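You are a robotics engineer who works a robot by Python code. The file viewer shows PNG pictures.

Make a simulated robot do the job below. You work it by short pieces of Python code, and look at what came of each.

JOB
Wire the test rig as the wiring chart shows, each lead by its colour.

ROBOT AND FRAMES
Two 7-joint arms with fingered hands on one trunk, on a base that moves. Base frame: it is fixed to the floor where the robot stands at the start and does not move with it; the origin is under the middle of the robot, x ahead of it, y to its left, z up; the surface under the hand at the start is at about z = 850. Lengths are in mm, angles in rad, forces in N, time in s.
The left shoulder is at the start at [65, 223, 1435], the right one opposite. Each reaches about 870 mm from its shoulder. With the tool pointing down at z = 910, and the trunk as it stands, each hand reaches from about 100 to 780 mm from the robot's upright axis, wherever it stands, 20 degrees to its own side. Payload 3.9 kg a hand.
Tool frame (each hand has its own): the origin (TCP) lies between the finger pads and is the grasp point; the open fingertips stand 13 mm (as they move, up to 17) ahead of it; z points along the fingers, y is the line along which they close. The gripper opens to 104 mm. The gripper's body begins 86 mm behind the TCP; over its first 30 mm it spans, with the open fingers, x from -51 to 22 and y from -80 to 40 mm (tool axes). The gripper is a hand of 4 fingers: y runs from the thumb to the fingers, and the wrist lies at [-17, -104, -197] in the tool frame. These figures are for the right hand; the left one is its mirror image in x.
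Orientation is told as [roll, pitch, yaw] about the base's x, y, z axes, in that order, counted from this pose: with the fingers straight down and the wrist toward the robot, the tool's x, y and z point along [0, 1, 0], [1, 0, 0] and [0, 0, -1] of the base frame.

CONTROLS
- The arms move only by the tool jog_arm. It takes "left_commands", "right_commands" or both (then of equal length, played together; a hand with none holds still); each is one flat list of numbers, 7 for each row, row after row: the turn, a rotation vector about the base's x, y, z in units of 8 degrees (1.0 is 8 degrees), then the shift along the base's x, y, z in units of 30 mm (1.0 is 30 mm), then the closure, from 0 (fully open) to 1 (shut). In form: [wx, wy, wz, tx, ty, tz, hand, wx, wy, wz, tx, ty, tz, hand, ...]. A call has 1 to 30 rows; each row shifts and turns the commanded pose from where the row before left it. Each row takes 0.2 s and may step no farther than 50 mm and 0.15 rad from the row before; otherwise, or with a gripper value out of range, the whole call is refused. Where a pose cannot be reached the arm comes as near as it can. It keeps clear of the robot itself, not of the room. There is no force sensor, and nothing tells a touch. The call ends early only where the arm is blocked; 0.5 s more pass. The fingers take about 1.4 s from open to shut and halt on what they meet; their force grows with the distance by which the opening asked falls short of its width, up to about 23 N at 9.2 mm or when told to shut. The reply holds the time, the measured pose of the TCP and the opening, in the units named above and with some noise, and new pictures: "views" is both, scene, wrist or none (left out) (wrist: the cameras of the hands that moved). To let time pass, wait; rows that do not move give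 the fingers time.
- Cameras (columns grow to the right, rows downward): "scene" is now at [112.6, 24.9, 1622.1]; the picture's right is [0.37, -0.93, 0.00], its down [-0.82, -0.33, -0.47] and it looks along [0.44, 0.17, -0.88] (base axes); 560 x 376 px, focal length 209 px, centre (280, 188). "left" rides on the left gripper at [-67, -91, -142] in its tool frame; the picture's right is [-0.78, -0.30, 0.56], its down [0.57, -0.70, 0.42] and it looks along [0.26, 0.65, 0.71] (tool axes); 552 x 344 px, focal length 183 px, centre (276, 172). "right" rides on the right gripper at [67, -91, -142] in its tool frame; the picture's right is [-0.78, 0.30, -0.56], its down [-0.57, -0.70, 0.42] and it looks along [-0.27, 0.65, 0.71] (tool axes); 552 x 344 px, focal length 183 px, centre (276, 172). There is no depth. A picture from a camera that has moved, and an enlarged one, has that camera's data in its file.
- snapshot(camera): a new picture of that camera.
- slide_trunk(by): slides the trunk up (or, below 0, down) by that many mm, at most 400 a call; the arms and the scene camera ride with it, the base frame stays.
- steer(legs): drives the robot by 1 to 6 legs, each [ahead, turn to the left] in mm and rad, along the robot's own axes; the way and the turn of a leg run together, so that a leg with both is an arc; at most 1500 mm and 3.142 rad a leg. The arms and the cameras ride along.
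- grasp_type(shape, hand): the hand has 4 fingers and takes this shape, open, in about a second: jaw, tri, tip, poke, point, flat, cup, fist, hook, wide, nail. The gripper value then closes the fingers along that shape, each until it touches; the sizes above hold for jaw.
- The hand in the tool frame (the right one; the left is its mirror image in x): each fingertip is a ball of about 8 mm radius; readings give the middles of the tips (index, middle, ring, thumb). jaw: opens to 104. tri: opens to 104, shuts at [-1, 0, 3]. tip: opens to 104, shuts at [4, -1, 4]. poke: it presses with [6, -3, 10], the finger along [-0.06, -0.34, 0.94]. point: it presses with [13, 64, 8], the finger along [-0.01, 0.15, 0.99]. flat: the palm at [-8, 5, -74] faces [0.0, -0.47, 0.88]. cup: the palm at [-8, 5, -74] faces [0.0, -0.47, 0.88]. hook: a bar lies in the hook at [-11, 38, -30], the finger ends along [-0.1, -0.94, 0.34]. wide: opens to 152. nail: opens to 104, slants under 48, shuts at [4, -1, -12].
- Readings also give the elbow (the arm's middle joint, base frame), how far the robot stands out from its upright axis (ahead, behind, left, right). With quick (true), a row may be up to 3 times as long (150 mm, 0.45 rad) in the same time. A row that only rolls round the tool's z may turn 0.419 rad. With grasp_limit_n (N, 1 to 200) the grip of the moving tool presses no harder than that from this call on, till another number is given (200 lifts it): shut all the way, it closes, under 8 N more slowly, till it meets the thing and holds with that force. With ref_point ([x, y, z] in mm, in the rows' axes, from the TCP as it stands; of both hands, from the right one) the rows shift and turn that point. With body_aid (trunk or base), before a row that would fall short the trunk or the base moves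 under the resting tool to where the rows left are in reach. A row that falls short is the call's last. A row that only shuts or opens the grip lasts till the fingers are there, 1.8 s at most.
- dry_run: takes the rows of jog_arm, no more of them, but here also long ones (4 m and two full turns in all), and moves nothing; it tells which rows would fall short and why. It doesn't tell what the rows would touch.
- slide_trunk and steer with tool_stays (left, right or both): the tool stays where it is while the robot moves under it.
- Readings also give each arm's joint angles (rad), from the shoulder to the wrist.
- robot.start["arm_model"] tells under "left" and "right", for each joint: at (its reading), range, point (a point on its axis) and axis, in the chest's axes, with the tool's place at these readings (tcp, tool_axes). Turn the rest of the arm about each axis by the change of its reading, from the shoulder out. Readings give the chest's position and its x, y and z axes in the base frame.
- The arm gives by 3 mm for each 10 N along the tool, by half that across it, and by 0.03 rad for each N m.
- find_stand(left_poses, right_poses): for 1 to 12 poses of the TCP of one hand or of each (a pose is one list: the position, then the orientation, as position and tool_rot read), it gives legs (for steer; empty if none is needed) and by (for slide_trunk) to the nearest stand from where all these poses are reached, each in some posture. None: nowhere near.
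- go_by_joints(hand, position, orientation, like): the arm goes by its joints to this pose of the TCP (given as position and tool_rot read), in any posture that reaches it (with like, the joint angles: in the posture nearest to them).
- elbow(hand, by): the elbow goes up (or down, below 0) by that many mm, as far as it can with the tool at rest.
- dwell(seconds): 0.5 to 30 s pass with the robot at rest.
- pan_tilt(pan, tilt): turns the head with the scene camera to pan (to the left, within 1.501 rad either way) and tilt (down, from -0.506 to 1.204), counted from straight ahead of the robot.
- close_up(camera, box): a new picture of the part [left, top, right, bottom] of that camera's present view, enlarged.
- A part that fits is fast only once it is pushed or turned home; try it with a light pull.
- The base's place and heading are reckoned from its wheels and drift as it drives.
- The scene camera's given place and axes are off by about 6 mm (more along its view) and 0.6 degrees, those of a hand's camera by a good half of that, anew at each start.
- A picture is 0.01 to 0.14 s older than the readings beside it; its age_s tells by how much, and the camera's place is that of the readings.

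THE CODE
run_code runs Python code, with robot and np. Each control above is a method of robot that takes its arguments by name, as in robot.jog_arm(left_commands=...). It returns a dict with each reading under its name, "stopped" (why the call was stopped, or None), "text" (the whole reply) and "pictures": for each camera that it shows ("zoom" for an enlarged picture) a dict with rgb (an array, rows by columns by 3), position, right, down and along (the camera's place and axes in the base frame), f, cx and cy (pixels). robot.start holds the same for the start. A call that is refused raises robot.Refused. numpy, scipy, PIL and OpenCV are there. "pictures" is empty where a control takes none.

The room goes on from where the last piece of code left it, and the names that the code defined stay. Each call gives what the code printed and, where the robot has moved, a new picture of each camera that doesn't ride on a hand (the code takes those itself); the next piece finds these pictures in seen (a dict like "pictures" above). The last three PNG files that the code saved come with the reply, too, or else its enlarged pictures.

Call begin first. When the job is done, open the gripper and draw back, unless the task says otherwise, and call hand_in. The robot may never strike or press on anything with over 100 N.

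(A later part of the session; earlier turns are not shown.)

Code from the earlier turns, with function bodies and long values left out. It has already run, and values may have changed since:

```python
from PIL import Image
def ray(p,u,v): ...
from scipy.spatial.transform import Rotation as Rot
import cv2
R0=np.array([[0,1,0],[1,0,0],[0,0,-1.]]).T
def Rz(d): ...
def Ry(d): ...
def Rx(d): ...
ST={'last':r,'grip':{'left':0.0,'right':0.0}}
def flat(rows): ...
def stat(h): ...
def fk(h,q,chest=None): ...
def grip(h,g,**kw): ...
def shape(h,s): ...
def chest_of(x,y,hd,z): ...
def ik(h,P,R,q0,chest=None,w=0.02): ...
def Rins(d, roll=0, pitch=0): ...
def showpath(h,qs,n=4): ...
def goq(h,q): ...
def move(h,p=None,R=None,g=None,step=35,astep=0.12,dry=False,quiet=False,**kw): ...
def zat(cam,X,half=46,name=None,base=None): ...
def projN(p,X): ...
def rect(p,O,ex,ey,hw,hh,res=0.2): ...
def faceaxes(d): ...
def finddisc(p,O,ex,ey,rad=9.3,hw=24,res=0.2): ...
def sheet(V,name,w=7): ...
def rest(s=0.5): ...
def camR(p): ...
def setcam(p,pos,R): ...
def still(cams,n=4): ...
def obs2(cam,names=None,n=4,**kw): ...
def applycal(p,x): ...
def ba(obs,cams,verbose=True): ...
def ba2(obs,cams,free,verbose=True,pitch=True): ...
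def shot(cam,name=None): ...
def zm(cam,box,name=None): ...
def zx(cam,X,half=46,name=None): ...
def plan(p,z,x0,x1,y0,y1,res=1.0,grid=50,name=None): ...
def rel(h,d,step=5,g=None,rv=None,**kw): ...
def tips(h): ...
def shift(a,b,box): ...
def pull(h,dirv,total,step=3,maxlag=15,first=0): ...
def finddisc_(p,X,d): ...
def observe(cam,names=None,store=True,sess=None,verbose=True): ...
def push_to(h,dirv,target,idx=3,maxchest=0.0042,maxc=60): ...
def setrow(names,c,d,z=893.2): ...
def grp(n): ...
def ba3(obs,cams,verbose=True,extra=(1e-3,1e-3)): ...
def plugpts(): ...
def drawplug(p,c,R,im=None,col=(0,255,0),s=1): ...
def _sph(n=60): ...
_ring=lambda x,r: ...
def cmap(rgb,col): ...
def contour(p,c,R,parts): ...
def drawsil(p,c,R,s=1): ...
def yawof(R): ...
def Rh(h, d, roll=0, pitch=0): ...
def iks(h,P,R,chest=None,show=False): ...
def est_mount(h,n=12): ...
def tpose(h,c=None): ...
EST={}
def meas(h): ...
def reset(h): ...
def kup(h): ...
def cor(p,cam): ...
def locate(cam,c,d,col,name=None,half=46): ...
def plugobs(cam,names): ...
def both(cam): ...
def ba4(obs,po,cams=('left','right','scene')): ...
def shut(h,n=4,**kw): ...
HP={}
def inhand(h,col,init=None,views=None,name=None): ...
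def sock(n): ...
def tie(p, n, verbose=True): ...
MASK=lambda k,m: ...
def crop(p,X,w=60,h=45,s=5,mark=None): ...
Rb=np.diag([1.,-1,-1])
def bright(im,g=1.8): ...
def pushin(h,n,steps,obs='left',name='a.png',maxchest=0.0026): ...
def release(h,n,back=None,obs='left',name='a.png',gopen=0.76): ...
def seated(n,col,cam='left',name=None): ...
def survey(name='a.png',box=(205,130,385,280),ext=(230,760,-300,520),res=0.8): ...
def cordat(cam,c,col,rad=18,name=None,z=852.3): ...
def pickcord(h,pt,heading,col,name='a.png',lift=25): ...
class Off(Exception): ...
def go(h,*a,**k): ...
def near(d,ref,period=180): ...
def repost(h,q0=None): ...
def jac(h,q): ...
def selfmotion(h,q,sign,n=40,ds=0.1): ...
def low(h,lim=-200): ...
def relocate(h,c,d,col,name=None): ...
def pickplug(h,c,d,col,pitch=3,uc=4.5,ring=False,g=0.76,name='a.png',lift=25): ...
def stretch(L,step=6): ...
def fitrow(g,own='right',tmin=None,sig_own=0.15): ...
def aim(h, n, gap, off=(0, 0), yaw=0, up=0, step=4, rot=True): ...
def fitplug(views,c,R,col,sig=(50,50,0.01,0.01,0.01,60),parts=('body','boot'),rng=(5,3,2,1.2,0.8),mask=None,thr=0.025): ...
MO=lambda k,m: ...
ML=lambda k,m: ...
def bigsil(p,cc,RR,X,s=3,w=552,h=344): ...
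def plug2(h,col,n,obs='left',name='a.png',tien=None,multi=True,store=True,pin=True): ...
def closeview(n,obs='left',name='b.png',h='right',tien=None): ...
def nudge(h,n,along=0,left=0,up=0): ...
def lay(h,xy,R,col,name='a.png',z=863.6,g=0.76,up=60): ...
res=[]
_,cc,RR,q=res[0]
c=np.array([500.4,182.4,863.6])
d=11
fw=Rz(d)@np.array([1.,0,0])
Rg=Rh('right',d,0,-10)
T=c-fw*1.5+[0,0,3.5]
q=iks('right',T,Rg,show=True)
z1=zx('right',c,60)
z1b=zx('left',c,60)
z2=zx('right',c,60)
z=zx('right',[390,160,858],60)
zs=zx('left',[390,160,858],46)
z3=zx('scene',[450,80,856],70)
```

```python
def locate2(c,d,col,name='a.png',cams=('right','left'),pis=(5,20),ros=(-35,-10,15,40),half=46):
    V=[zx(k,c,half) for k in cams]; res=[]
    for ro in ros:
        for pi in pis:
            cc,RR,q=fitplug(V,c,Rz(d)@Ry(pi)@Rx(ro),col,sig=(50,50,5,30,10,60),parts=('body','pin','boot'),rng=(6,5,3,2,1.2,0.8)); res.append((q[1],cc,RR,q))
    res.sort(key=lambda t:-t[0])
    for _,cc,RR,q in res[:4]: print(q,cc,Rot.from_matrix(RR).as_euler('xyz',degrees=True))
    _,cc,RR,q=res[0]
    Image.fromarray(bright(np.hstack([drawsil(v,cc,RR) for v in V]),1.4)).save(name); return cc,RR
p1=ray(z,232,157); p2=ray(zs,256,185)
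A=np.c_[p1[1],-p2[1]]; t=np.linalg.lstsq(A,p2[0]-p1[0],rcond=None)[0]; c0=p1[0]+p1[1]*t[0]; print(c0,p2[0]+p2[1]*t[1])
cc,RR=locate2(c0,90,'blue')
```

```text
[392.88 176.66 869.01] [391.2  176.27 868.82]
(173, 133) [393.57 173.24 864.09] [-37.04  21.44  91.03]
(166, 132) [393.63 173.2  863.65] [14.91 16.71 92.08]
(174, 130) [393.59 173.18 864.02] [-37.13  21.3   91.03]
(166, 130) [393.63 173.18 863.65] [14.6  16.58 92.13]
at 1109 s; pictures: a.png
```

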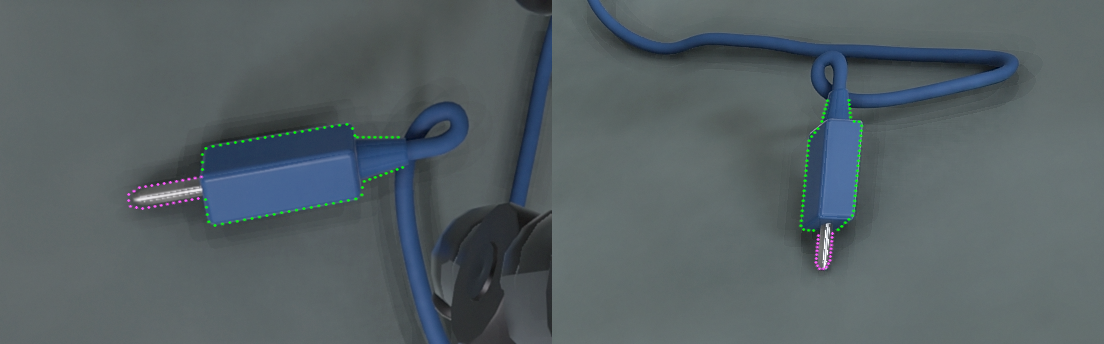

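```python
Rg=Rh('right',91)
go('right',[393,170,915],Rg,step=10,astep=0.08); grip('right',0.93)
print(ST['last']['right_fingertips'])
ims=[]
for zt in (890,883,878,874.5):
    go('right',[393,171,zt],step=3,update=False); print(zt,meas('right')[0]-EST['right'][0])
    ims.append(bright(np.asarray(zx('left',[393,170,862],46)['rgb']),1.4))
robot.dwell(seconds=1)
go('right',[393,171,900],step=4,update=False); go('right',[390,165,930],step=8)
sheet(ims,'b.png',2)
grip('right',0.76)
cc,RR=locate2(np.array([393.5,174,859.]),91,'blue',pis=(2,12))
```

```text
grip 0.93 w 6.4 [[7.7, 11.1, 3.8], [-10.4, 12.2, 3.9], [-30.3, -6.6, -53.5], [-0.3, -12.5, 2.9]]
[[7.7, 11.1, 3.8], [-10.4, 12.2, 3.9], [-30.3, -6.6, -53.5], [-0.3, -12.5, 2.9]]
890 [-0.33 -0.15  0.7 ]
883 [-0.39  0.71 -0.59]
878 [-0.41  0.22  0.1 ]
874.5 [-0.71  1.07 -0.28]
grip 0.76 w 24.4 [[9.4, 19.6, 3.9], [-10.6, 19.8, 3.3], [-30.3, -6.6, -53.5], [0.1, -21.5, 3.1]]
(165, 125) [390.81 175.56 865.16] [50.26 22.78 91.04]
(166, 123) [390.84 175.45 865.06] [50.72 22.92 91.08]
(165, 120) [390.84 175.43 865.08] [-39.48  22.81  91.05]
(169, 116) [390.92 175.36 865.1 ] [-41.14  23.76  90.95]
at 1125 s; pictures: scene, b.png, a.png
```

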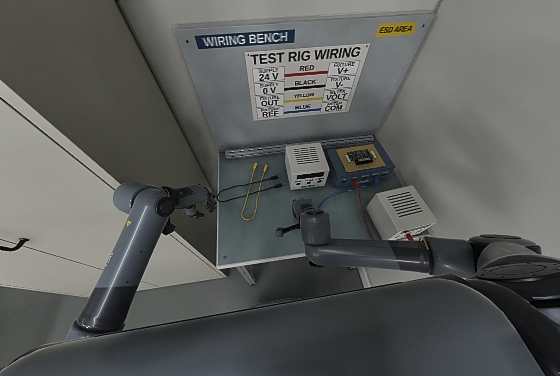

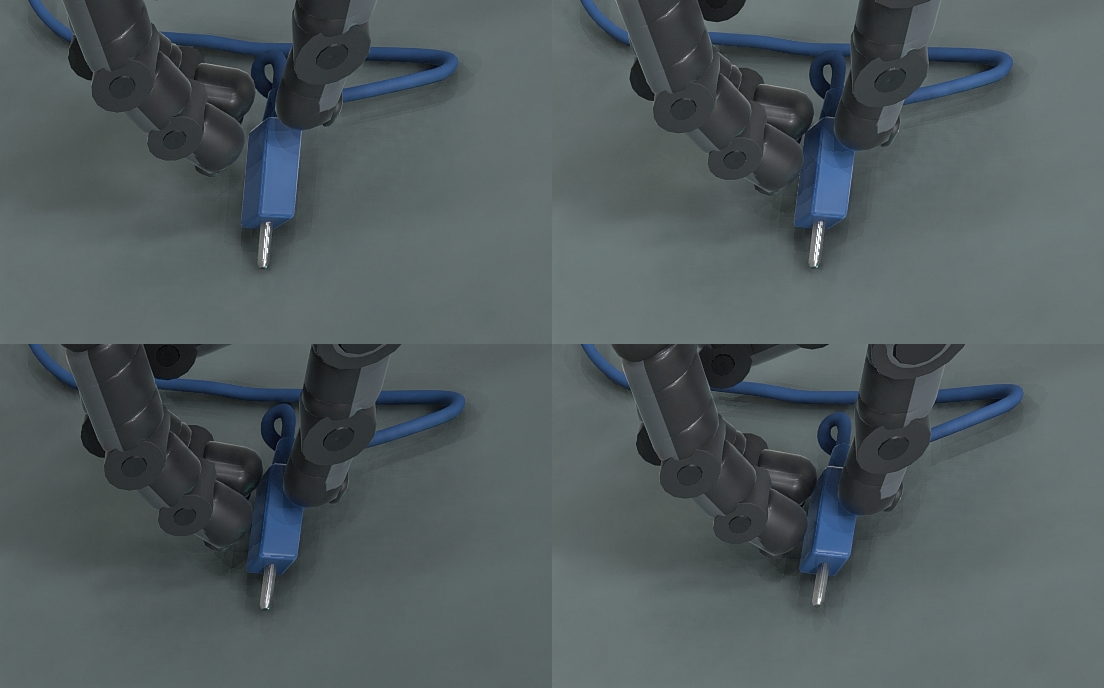

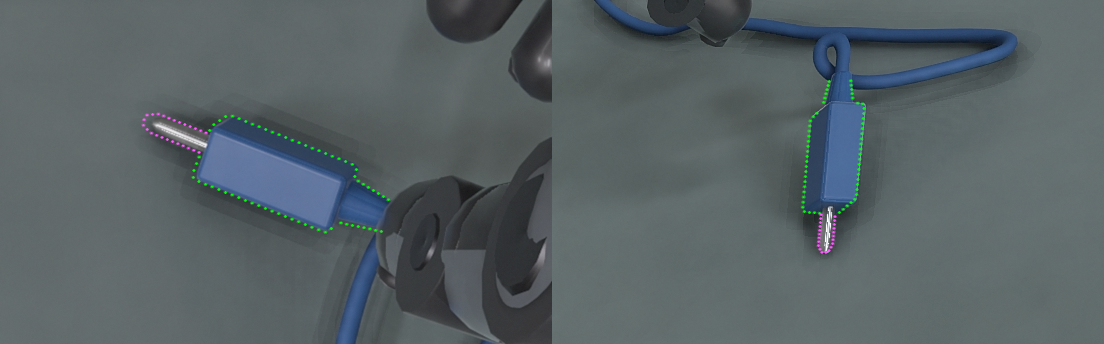

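```python
Rg=Rh('right',91,0,2)
go('right',[391.3,171.5,900],Rg,step=8); grip('right',0.885)
ims=[]
for zt in (882,875,870,866.5,863.8):
    go('right',[391.3,171.5,zt],step=2,update=False); print(zt,meas('right')[0]-EST['right'][0],np.array(ST['last']['right_fingertips'])[[0,1,3]].tolist())
    ims.append(bright(np.asarray(zx('left',[391,172,862],30)['rgb']),1.4))
ims.append(bright(np.asarray(zx('right',[391,180,858],46)['rgb']),1.4))
sheet(ims,'a.png',2)
```

```text
grip 0.885 w 13.0 [[7.3, 13.2, 4.6], [-11.5, 13.5, 3.6], [-30.3, -6.6, -53.5], [-0.2, -13.2, 1.8]]
882 [-1.29  0.55  0.58] [[8.5, 14.1, 3.7], [-10.4, 13.4, 3.5], [-0.2, -14.9, 2.5]]
875 [ 0.   -0.67 -0.29] [[8.5, 14.1, 3.7], [-10.4, 13.4, 3.5], [-0.2, -14.9, 2.5]]
870 [ 0.15  0.32 -0.49] [[8.5, 14.1, 3.7], [-10.4, 13.4, 3.5], [-0.2, -14.9, 2.5]]
866.5 [-0.15 -1.3   0.14] [[8.5, 14.1, 3.7], [-10.4, 13.4, 3.5], [-0.2, -14.9, 2.5]]
863.8 [ 0.14 -1.33  0.12] [[8.5, 14.1, 3.7], [-9.9, 14.4, 2.8], [-0.2, -14.9, 2.5]]
at 1136 s; pictures: scene, a.png
```

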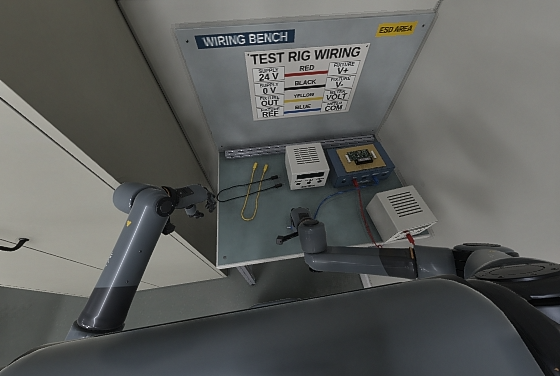

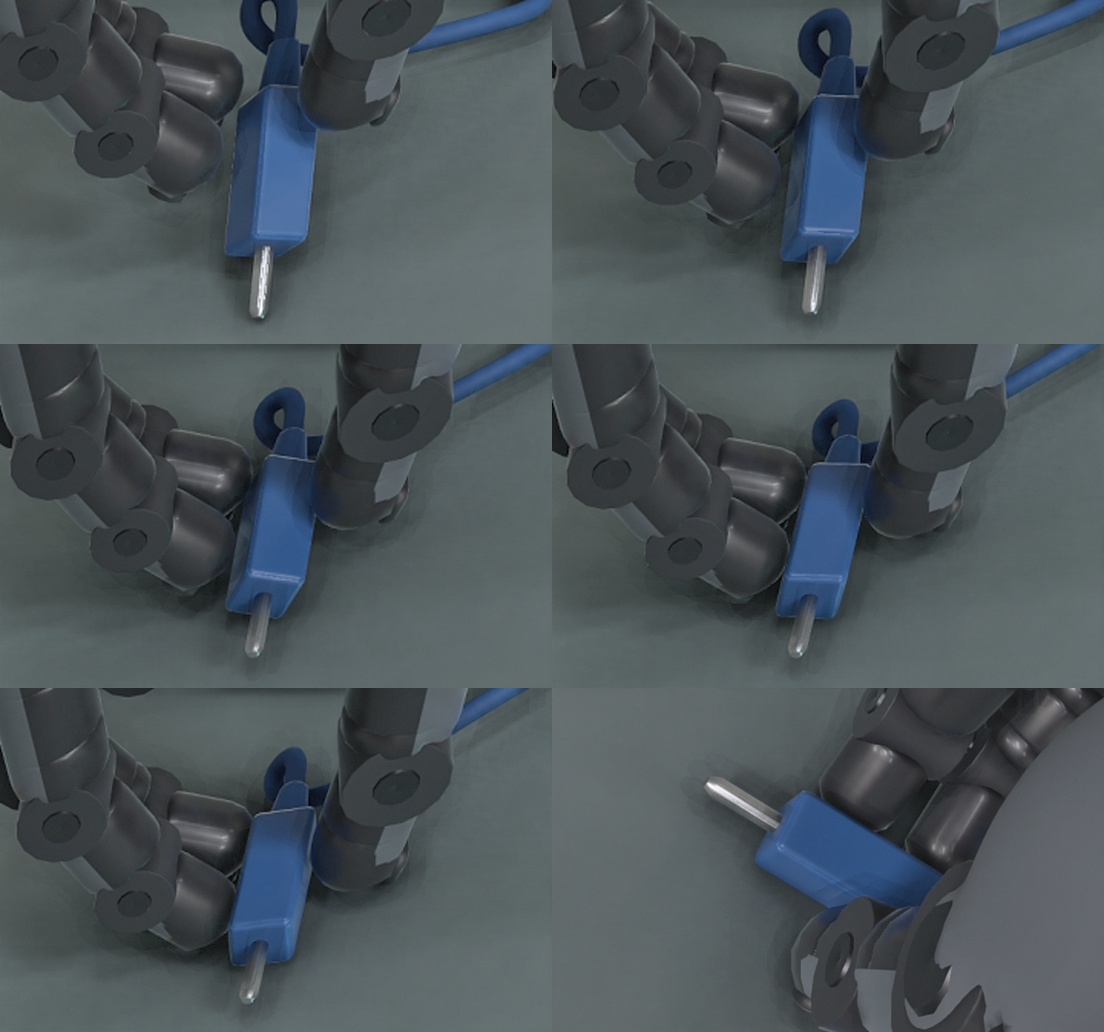

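```python
shut('right',5)
go('right',[391.3,171.5,895],step=5); print(ST['last']['right_fingertips'])
go('right',[420,200,910],Rh('right',55,0,2),step=6,astep=0.06,wait=False)
go('right',[470,190,915],Rh('right',20,0,2),step=6,astep=0.06); stat('right')
def inhand(col,h='right',obs='left',name='a.png',yas=(-6,0,6),pis=(-6,3,12)):
    Pt_,Rt_=EST[h][:2]; zo=zx(h,Pt_+Rt_@np.array([12,0,7.]),46); zl=zx(obs,Pt_+Rt_@np.array([5,0,7.]),46); res=[]
    for ro in (-15,0,15):
        for ya in yas:
            for pi in pis:
                cw=Pt_+Rt_@np.array([4.5,-1.5,6.0]); Rw=Rt_@Rb@Rz(ya)@Ry(pi)@Rx(ro)
                cc,RR,q=fitplug([zo,zl],cw,Rw,col,sig=(5,4,4,8,8,8),parts=('body','pin','boot'),rng=(4,3,2.0,1.5,1,0.7),mask=[MO,ML]); res.append((q[1],cc,RR,q))
    res.sort(key=lambda t:-t[0])
    for _,cc,RR,q in res[:4]: print(q,Rt_.T@(cc-Pt_),Rot.from_matrix((Rt_@Rb).T@RR).as_euler('xyz',degrees=True))
    _,cc,RR,q=res[0]; HP[h]=(Rt_.T@(cc-Pt_),Rt_.T@RR); print(ST['last'][h+'_fingertips'])
    Image.fromarray(bright(np.hstack([drawsil(zo,cc,RR),drawsil(zl,cc,RR)]),1.4)).save(name)
inhand('blue')
```

```text
shut 1137.1 7.8 [[7.6, 12.0, 4.1], [-10.5, 11.4, 3.4], [0.3, -11.4, 2.0]]
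  shut 1137.9 7.9 [[7.6, 12.0, 4.1], [-11.5, 11.1, 3.2], [0.3, -11.4, 2.0]]
[[7.6, 12.0, 4.1], [-11.5, 11.1, 3.2], [-30.3, -5.6, -64.9], [0.3, -11.4, 2.0]]
right t 1145.6 pos [469.3, 188.2, 914.2] rpy [  2.18  -0.17 -69.61] w 7.9 elbow [188.8, 12.8, 1144.0] q [0.354, 0.209, -0.935, 1.435, -0.115, -1.864, 2.243] out [541.0, 235.0, 421.0, 327.0] chest z 1404.8
(95, 89) [3.67 0.68 5.01] [ 2.66  6.37 -1.8 ]
(95, 88) [3.66 0.55 4.92] [ 2.17  6.62 -2.16]
(95, 88) [3.66 0.61 4.96] [ 2.39  6.48 -1.97]
(95, 88) [3.62 0.76 5.04] [ 2.62  6.23 -1.56]
[[7.6, 12.0, 4.1], [-11.5, 11.1, 3.2], [-30.3, -5.6, -64.9], [0.3, -11.4, 2.0]]
at 1146 s; pictures: scene, a.png
```

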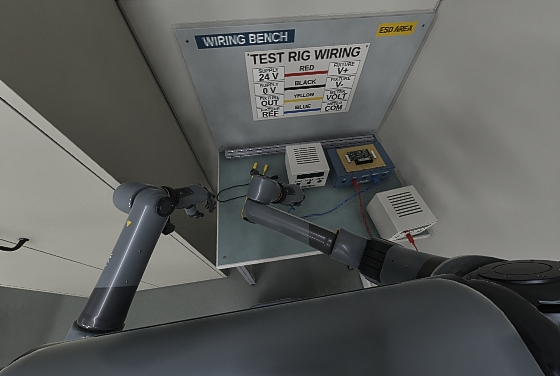

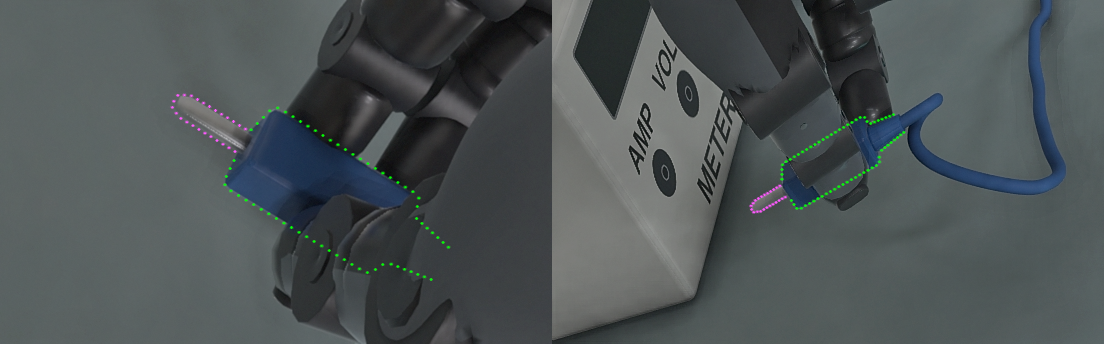

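```python
X,ax,dS=sock('COM')
go('right',X-ax*70+[0,30,15],Rh('right',dS+2,0,6),step=8,wait=False)
aim('right','COM',10,up=0.5); low('right')
go('left',[470,400,970],Rz(-45)@R0,step=20,wait=False); go('left',[520,345,935],Rz(-45)@R0,step=15); low('left')
cc,RR,zo,zl=plug2('right','blue','COM'); print(ST['last']['right_fingertips'])
```

```text
hand vs socket rpy [-0.07 -6.87  1.79]
 tie COM shift [0.8  0.33 0.17] r 9.12 sc 0.90 rms 0.10
   (90, 84) c [3.05 2.01 7.14] tip-socket [-10.15  -0.81  -2.64] rpy [ 2.64 -0.99  0.48]
   (90, 83) c [3.02 1.5  6.86] tip-socket [-10.23  -0.98  -2.75] rpy [-5.86 -0.24 -0.89]
   (90, 83) c [3.03 1.44 6.83] tip-socket [-10.22  -1.01  -2.76] rpy [-6.27 -0.14 -1.05]
[[7.6, 12.0, 4.1], [-11.5, 11.1, 3.2], [-30.3, -5.6, -64.9], [0.3, -11.4, 2.0]]
at 1156 s; pictures: scene, a.png
```

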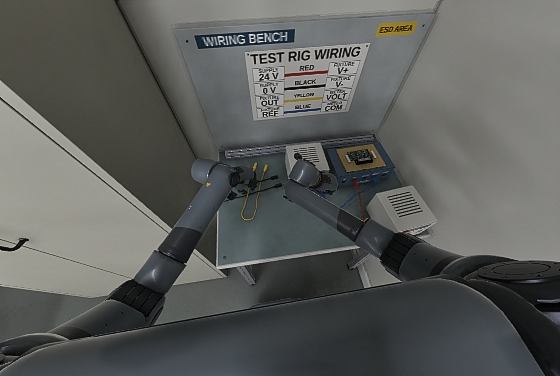

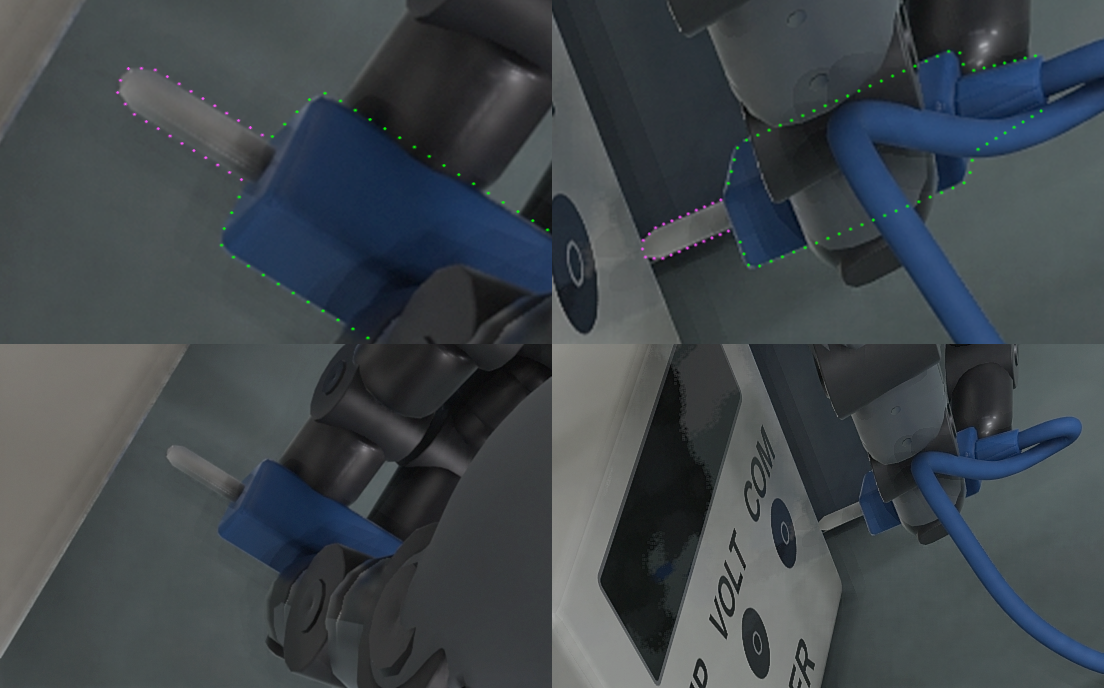

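```python
print(meas('right')[0]-EST['right'][0], meas('right')[0]-EST['right'][0])
aim('right','COM',3,off=(-0.6,-0.3),up=0.5,step=2)
print(meas('right')[0]-EST['right'][0])
closeview('COM')
z=zx('scene',X-ax*12,12); Image.fromarray(bright(np.asarray(z['rgb']),1.4)).save('c.png')
cc,RR,zo,zl=plug2('right','blue','COM',multi=False,store=False)
```

```text
[ 0.25  0.11 -0.78] [ 0.25  0.11 -0.78]
 hand vs socket rpy [-0.11 -6.34  1.29]
[-0.37  0.    0.1 ]
 tie COM shift [0.58 0.13 0.31] r 9.14 sc 0.85 rms 0.14
 tie COM shift [0.57 0.12 0.31] r 9.12 sc 0.85 rms 0.15
   (75, 63) c [2.79 1.36 5.65] tip-socket [-3.68  0.14  1.22] rpy [ 2.65 -0.52  0.15]
at 1158 s; pictures: scene, b.png, c.png, a.png
```

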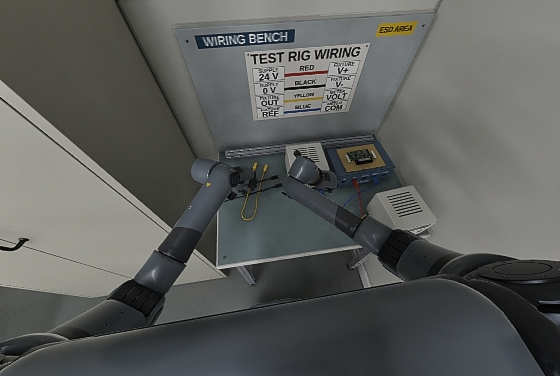

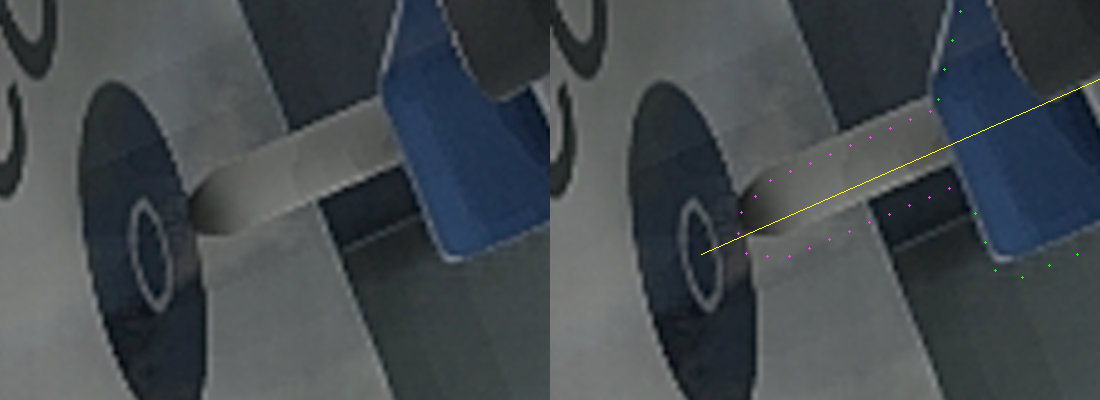

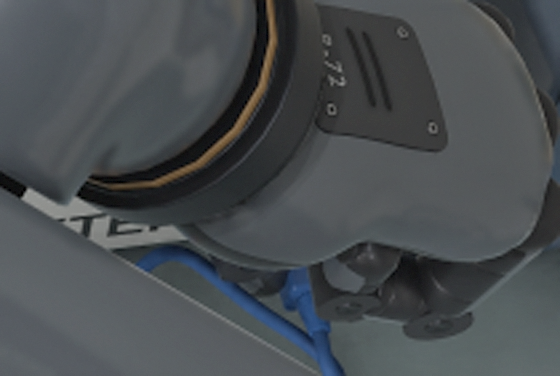

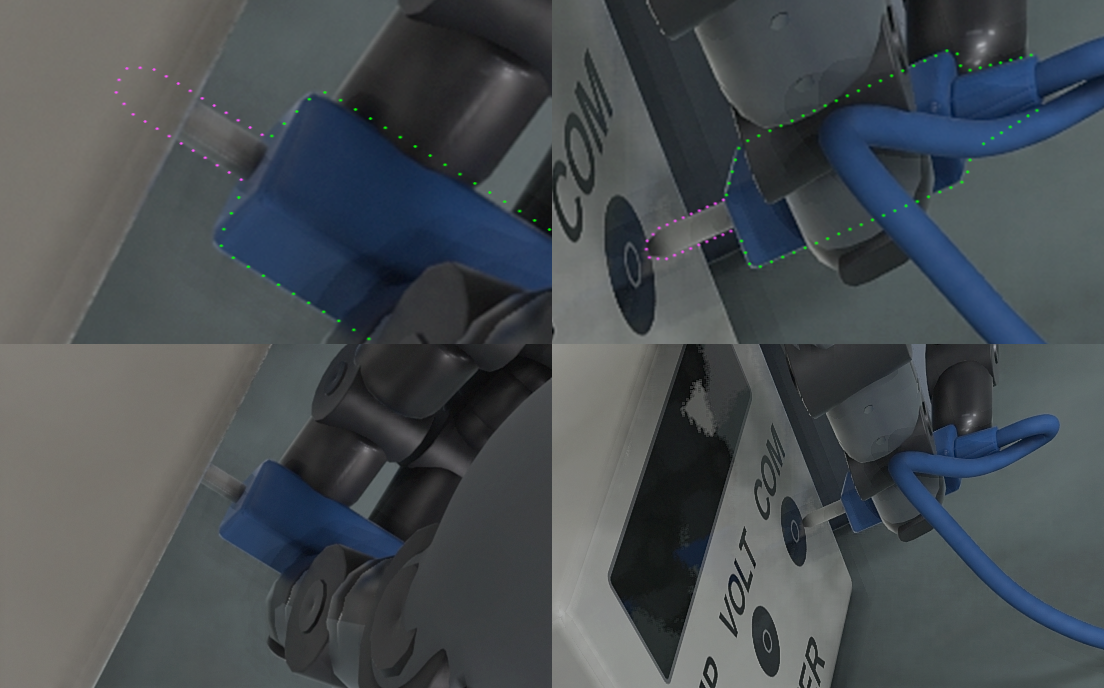

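```python
nudge('right','COM',1.0,-0.3,-1.0); print(meas('right')[0]-EST['right'][0])
closeview('COM')
```

```text
[-0.02  0.01 -0.93]
 tie COM shift [0.64 0.18 0.28] r 9.12 sc 0.87 rms 0.13
at 1159 s; pictures: scene, b.png
```

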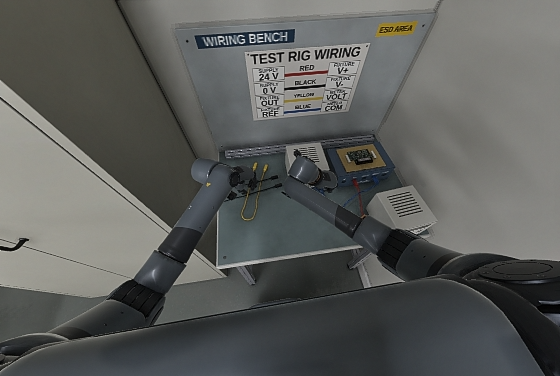

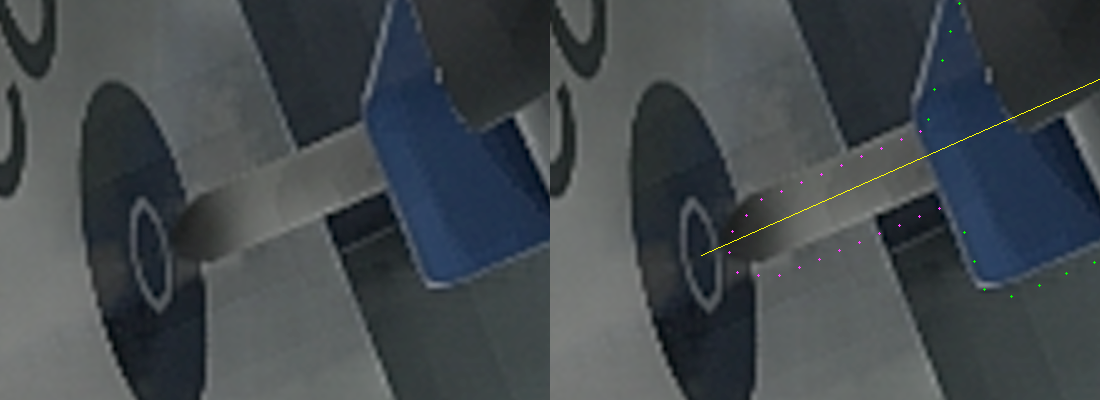

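```python
pushin('right','COM',[2,2,2,2,2,2,2],maxchest=0.0022)
```

```text
cmd depth -0.2 lag [ 1.07 -0.5  -0.32] rot [ 0.05 -0.03 -0.01] chest -0.0001 [[7.6, 12.0], [-11.5, 11.1], [0.3, -11.4]]
cmd depth 1.8 lag [-0.24  0.44  0.59] rot [ 0.03  0.   -0.03] chest -0.0002 [[7.6, 12.0], [-11.5, 11.1], [0.3, -11.4]]
cmd depth 3.8 lag [-0.48 -0.66  0.23] rot [-0.02  0.03 -0.09] chest 0.0002 [[7.6, 12.0], [-11.5, 11.1], [0.3, -11.4]]
cmd depth 5.8 lag [-0.62 -0.52  0.2 ] rot [ 0.    0.07 -0.09] chest 0.0005 [[7.6, 12.0], [-11.5, 11.1], [-0.7, -11.5]]
cmd depth 7.8 lag [-0.56 -0.77  1.06] rot [-0.    0.11 -0.08] chest 0.0004 [[7.6, 12.0], [-11.5, 11.1], [-0.7, -11.5]]
cmd depth 9.8 lag [-1.82 -0.68  0.6 ] rot [ 0.    0.14 -0.1 ] chest 0.0008 [[7.6, 12.0], [-11.5, 11.1], [-0.7, -11.5]]
cmd depth 11.8 lag [-3.19  0.02  0.37] rot [-0.11  0.26 -0.09] chest 0.0011 [[7.6, 12.0], [-10.2, 11.4], [-0.7, -11.5]]
at 1168 s; pictures: scene, a.png
```

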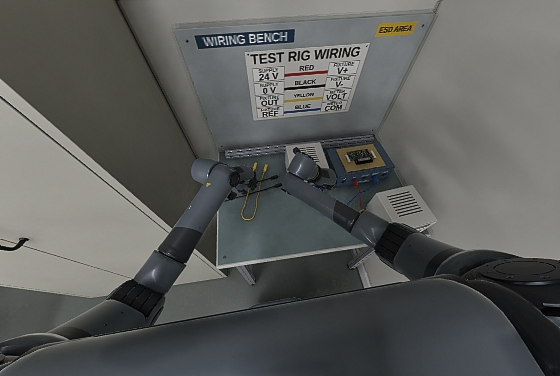

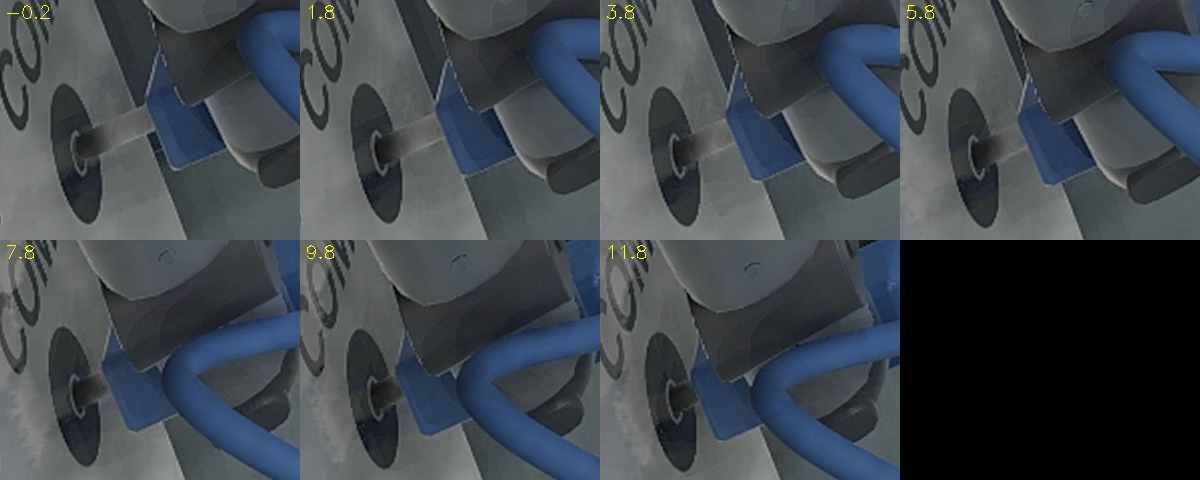

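```python
pushin('right','COM',[2,2,1.5,1.2],maxchest=0.0024)
```

```text
cmd depth 13.8 lag [-4.08 -1.3   0.65] rot [-0.08  0.27 -0.13] chest 0.0015 [[7.6, 12.0], [-10.2, 11.4], [-0.7, -11.5]]
cmd depth 15.8 lag [-6.25 -1.33 -0.54] rot [-0.14  0.4  -0.25] chest 0.0019 [[7.6, 12.0], [-10.2, 11.4], [-1.3, -11.3]]
cmd depth 17.3 lag [-3.69 -0.92  0.55] rot [-0.08  0.25 -0.18] chest 0.0012 [[7.6, 12.0], [-10.2, 11.4], [-0.7, -11.0]]
cmd depth 18.5 lag [-4.2  -0.82 -0.38] rot [-0.13  0.37 -0.22] chest 0.0016 [[7.6, 12.0], [-10.2, 11.4], [-1.7, -11.3]]
at 1173 s; pictures: scene, a.png
```

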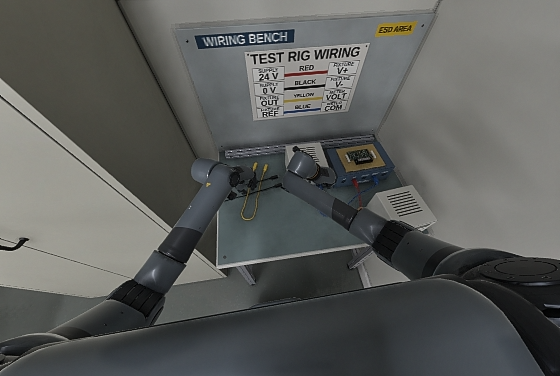

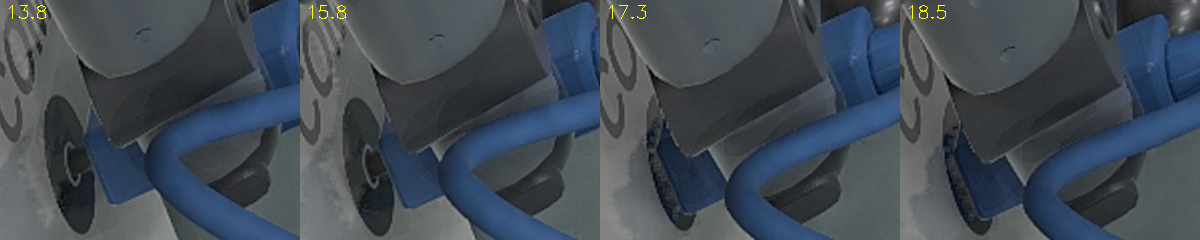

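```python
pushin('right','COM',[1.0],name='b.png')
release('right','COM',back=5.2)
_=seated('COM','blue',name='c.png')
```

```text
cmd depth 19.5 lag [-5.13 -0.78 -0.21] rot [-0.14  0.45 -0.24] chest 0.0016 [[7.6, 12.0], [-10.2, 11.4], [-1.7, -11.3]]
unloaded chest 0.0004 [-0.74 -0.69  0.48]
pull chest 0.0 [1.23 0.58 0.67]
grip 0.76 w 28.9 [[8.8, 25.4, 3.7], [-10.2, 20.4, 4.0], [-30.3, -7.7, -55.8], [0.7, -21.1, 2.2]]
COM blue tie VOLT shoulder-socket [-0.38 -0.33 -0.15] rpy [ 3.86 -0.33 -1.5 ] (53, 50)
at 1183 s; pictures: scene, b.png, a.png, c.png
```

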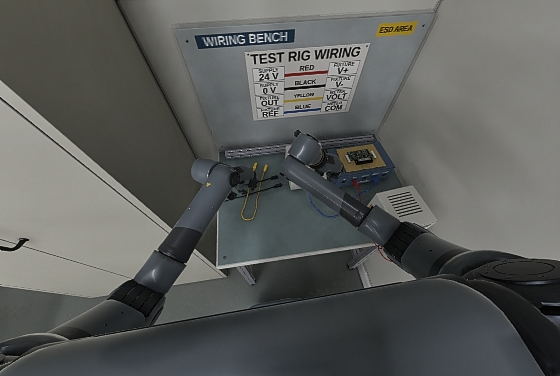

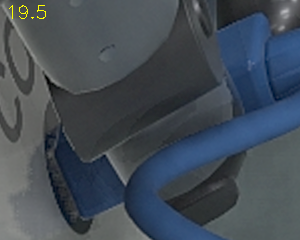

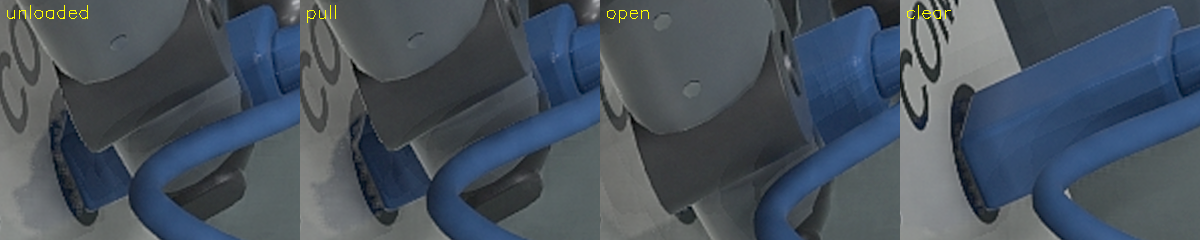

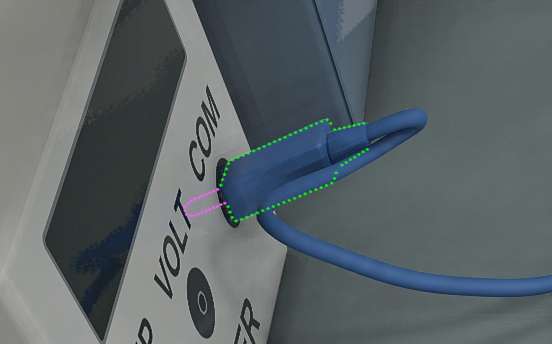

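```python
def gapview(n,cam='right',name='a.png',s=4):
    X,ax,dS=sock(n); z=zx(cam,X-ax*6,46); v=z['position']-X; print('view off face deg',np.degrees(np.arcsin(-v@ax/np.linalg.norm(v))),'dist',np.linalg.norm(v))
    im=bright(crop(z,X-ax*6,70,55,s),1.6)
    if name: Image.fromarray(im).save(name)
    return im
go('right',X-ax*82+[0,0,65],Rh('right',dS+4,0,0),step=10); stat('right')
a=gapview('COM',name=None); b=gapview('COM','left',None)
Image.fromarray(np.hstack([a,b])).save('a.png'); z=shot('right'); Image.fromarray(bright(np.hstack([z['rgb'],shot('left')['rgb']]),1.3)).save('b.png')
```

```text
right t 1185.4 pos [493.2, 49.3, 957.6] rpy [  0.29   0.4  -79.64] w 26.1 elbow [179.4, -58.9, 1150.1] q [0.265, 0.435, -0.681, 1.642, -0.033, -1.934, 2.126] out [618.0, 235.0, 338.0, 401.0] chest z 1405.3
view off face deg 5.358418981099274 dist 231.69402062305974
view off face deg 19.72668371017408 dist 394.0657060824181
at 1185 s; pictures: scene, a.png, b.png
```

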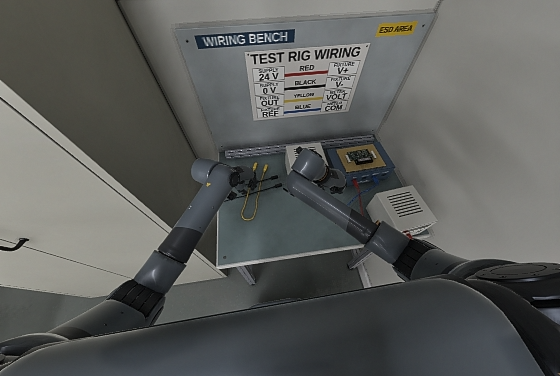

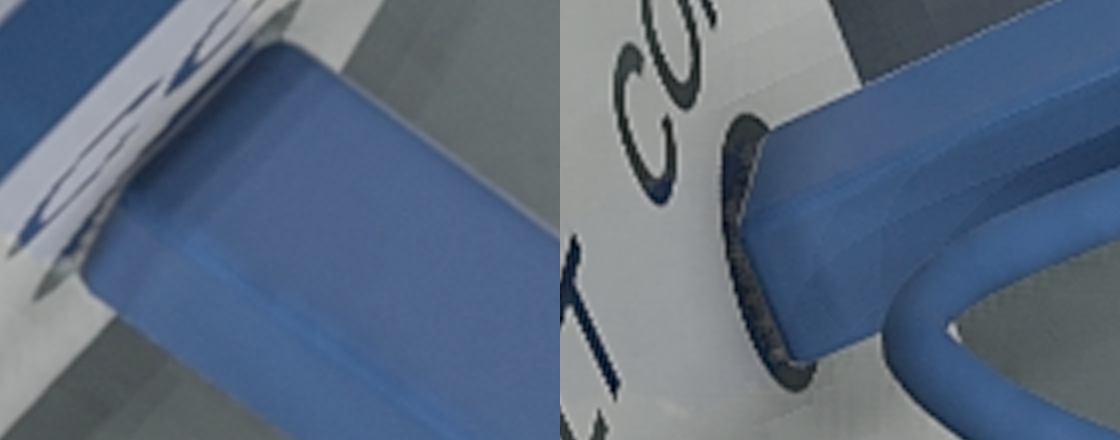

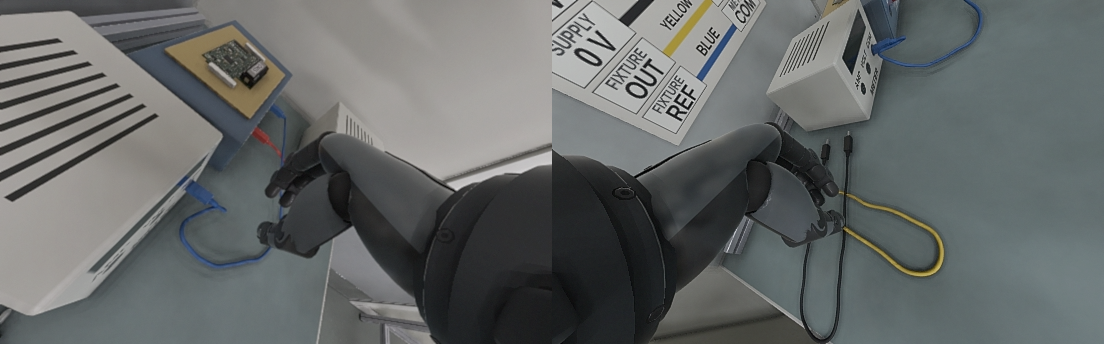

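```python
ims=[]
for n in ('COM','V+','REF'):
    X,ax,dS=sock(n); go('right',X-ax*74+[0,0,90],Rh('right',dS+4,0,0),step=15); ims.append(gapview(n,name=None,s=3))
    cv2.putText(ims[-1],n,(5,20),0,0.7,(255,255,0),2)
sheet(ims,'a.png',3)
```

```text
view off face deg 2.9804763595327395 dist 254.10419114997282
view off face deg 2.7493974356114292 dist 254.44269019926546
view off face deg 2.686917185113544 dist 252.76883221734963
at 1192 s; pictures: scene, a.png
```

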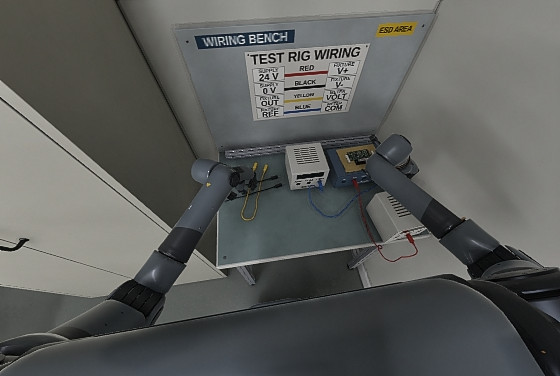

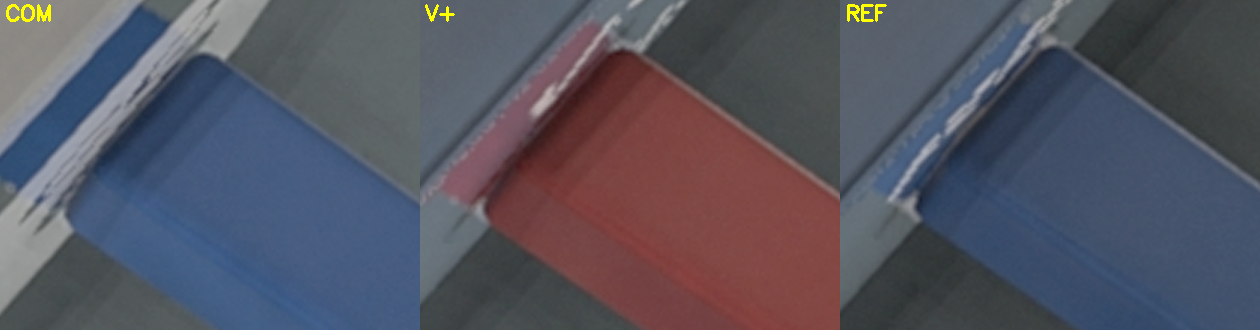

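```python
go('right',[440,-190,1070],Rz(-30)@R0,step=25); low('right')
go('left',[430,450,1030],Rz(-25)@R0,step=25); low('left')
zs=survey()
z=zx('scene',[520,60,870],30); Image.fromarray(bright(np.asarray(z['rgb']),1.4)).save('b.png')
```

```text
right t 1196.3 pos [438.9, -189.1, 1070.7] rpy [  0.11  -0.23 -30.08] w 25.9 elbow [9.4, -116.3, 1155.9] q [-0.325, 0.483, 0.246, 2.182, 0.202, -1.372, 0.616] out [619.0, 235.0, 338.0, 541.0] chest z 1402.8
at 1199 s; pictures: scene, a.png, b.png
```

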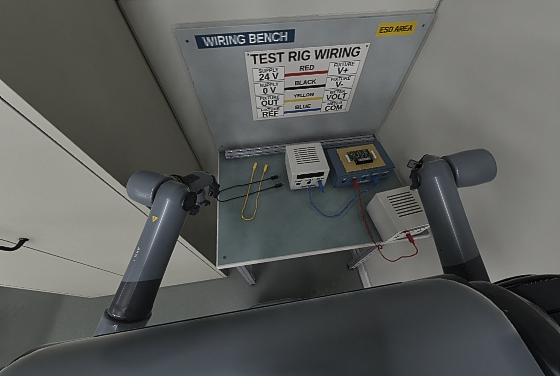

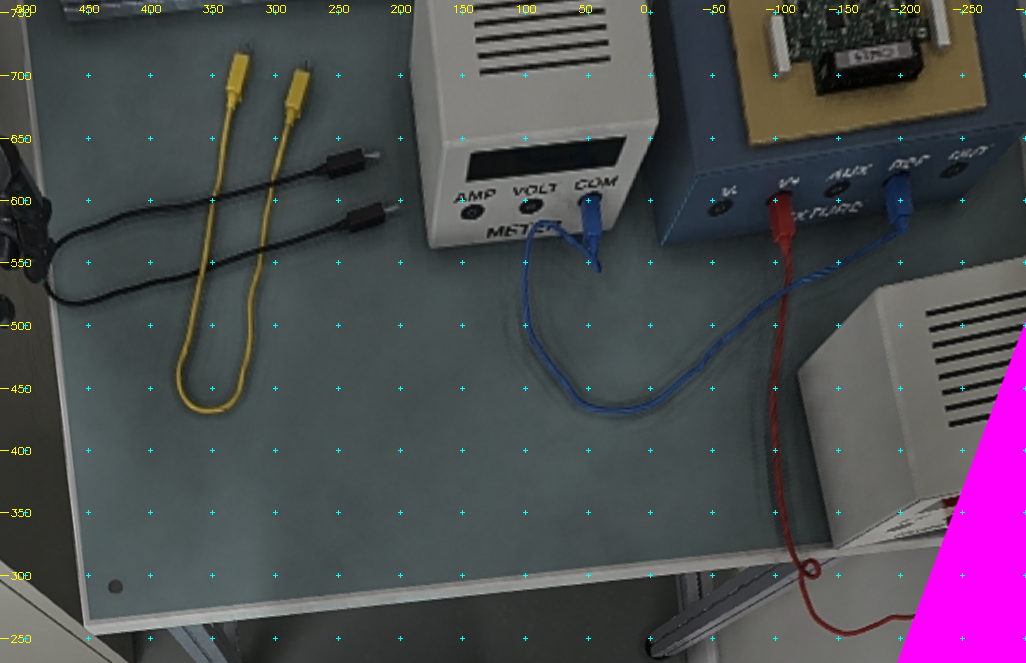

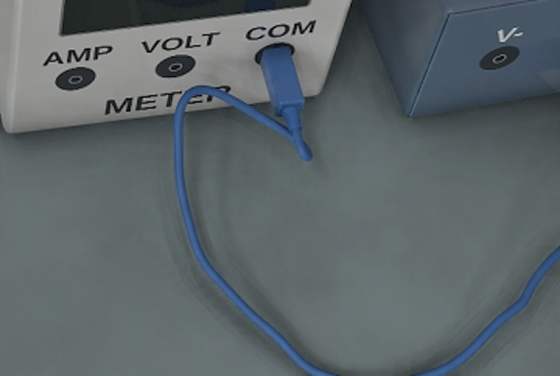

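```python
go('right',[465,40,960],Rh('right',100),step=25); grip('right',0.93)
go('right',[468,45,875],step=10); go('right',[468,45,863.5],step=3,update=False)
ims=[]
for P in ([440,62],[420,76],[408,84]):
    go('right',[P[0],P[1],863.5],step=4,update=False); print(meas('right')[0]-EST['right'][0])
    ims.append(bright(np.asarray(zx('left',[480,40,870],110)['rgb']),1.4))
ims.append(cv2.resize(bright(np.asarray(zx('scene',[480,0,870],50)['rgb']),1.4),(552,344)))
sheet(ims,'a.png',2)
```

```text
grip 0.93 w 9.6 [[7.6, 10.2, 3.1], [-10.8, 10.0, 3.6], [-29.9, -6.7, -54.0], [-0.3, -12.0, 2.5]]
[ 0.72 -0.54  0.56]
[ 3.5  -3.24  1.21]
[ 0.23 -0.86  0.32]
at 1214 s; pictures: scene, a.png
```

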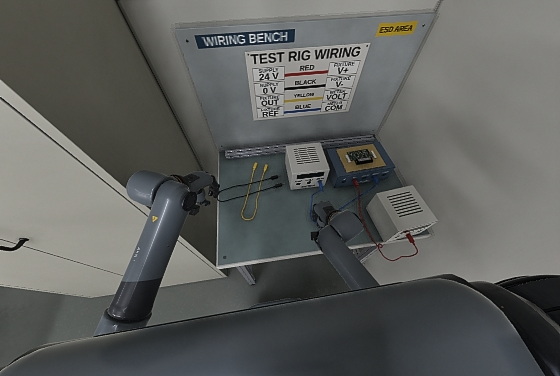

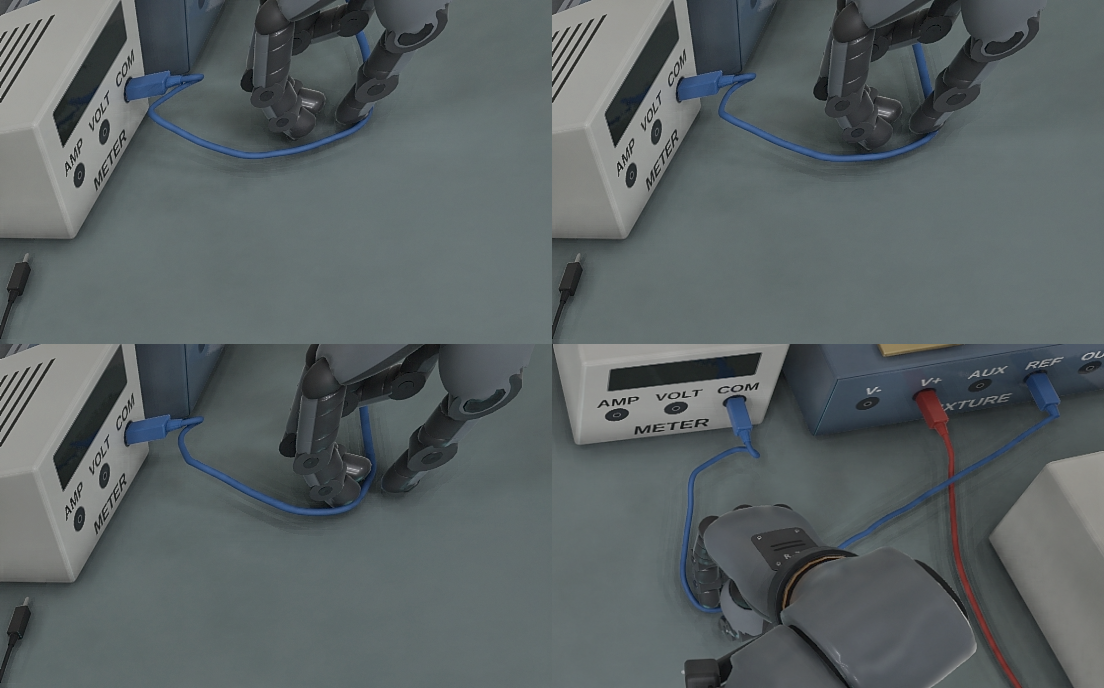

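```python
go('right',[402,84,863.5],step=2,update=False); print(meas('right')[0]-EST['right'][0], ST['last']['chest axes'][0][2])
go('right',[408,81,864],step=3,update=False); grip('right',0.85)
go('right',[410,80,880],step=4,update=False); go('right',[410,80,930],step=12)
z1=zx('left',[480,40,870],110)
go('right',[440,-190,1070],Rz(-10)@R0,step=25); low('right')
z2=zx('scene',[480,0,870],50)
sheet([bright(np.asarray(z1['rgb']),1.4),cv2.resize(bright(np.asarray(z2['rgb']),1.4),(552,344))],'a.png',2)
iks('left',[630,246,863],Rh('left',-75),show=True); iks('left',[585,231,863],Rh('left',-69),show=True)
```

```text
[ 2.12 -1.77  0.45] -0.0002
grip 0.85 w 17.3 [[7.9, 16.9, 3.7], [-10.5, 15.8, 4.0], [-29.9, -6.7, -54.0], [-0.1, -16.8, 3.1]]
left [630 246 863] none
left [585 231 863] (array([ 0.9 , -0.12, -1.5 ,  0.57,  0.31, -0.94,  1.72]), 'mg 0.28', 'elbow', array([ 238.,  401., 1220.]))
at 1226 s; pictures: scene, a.png
```

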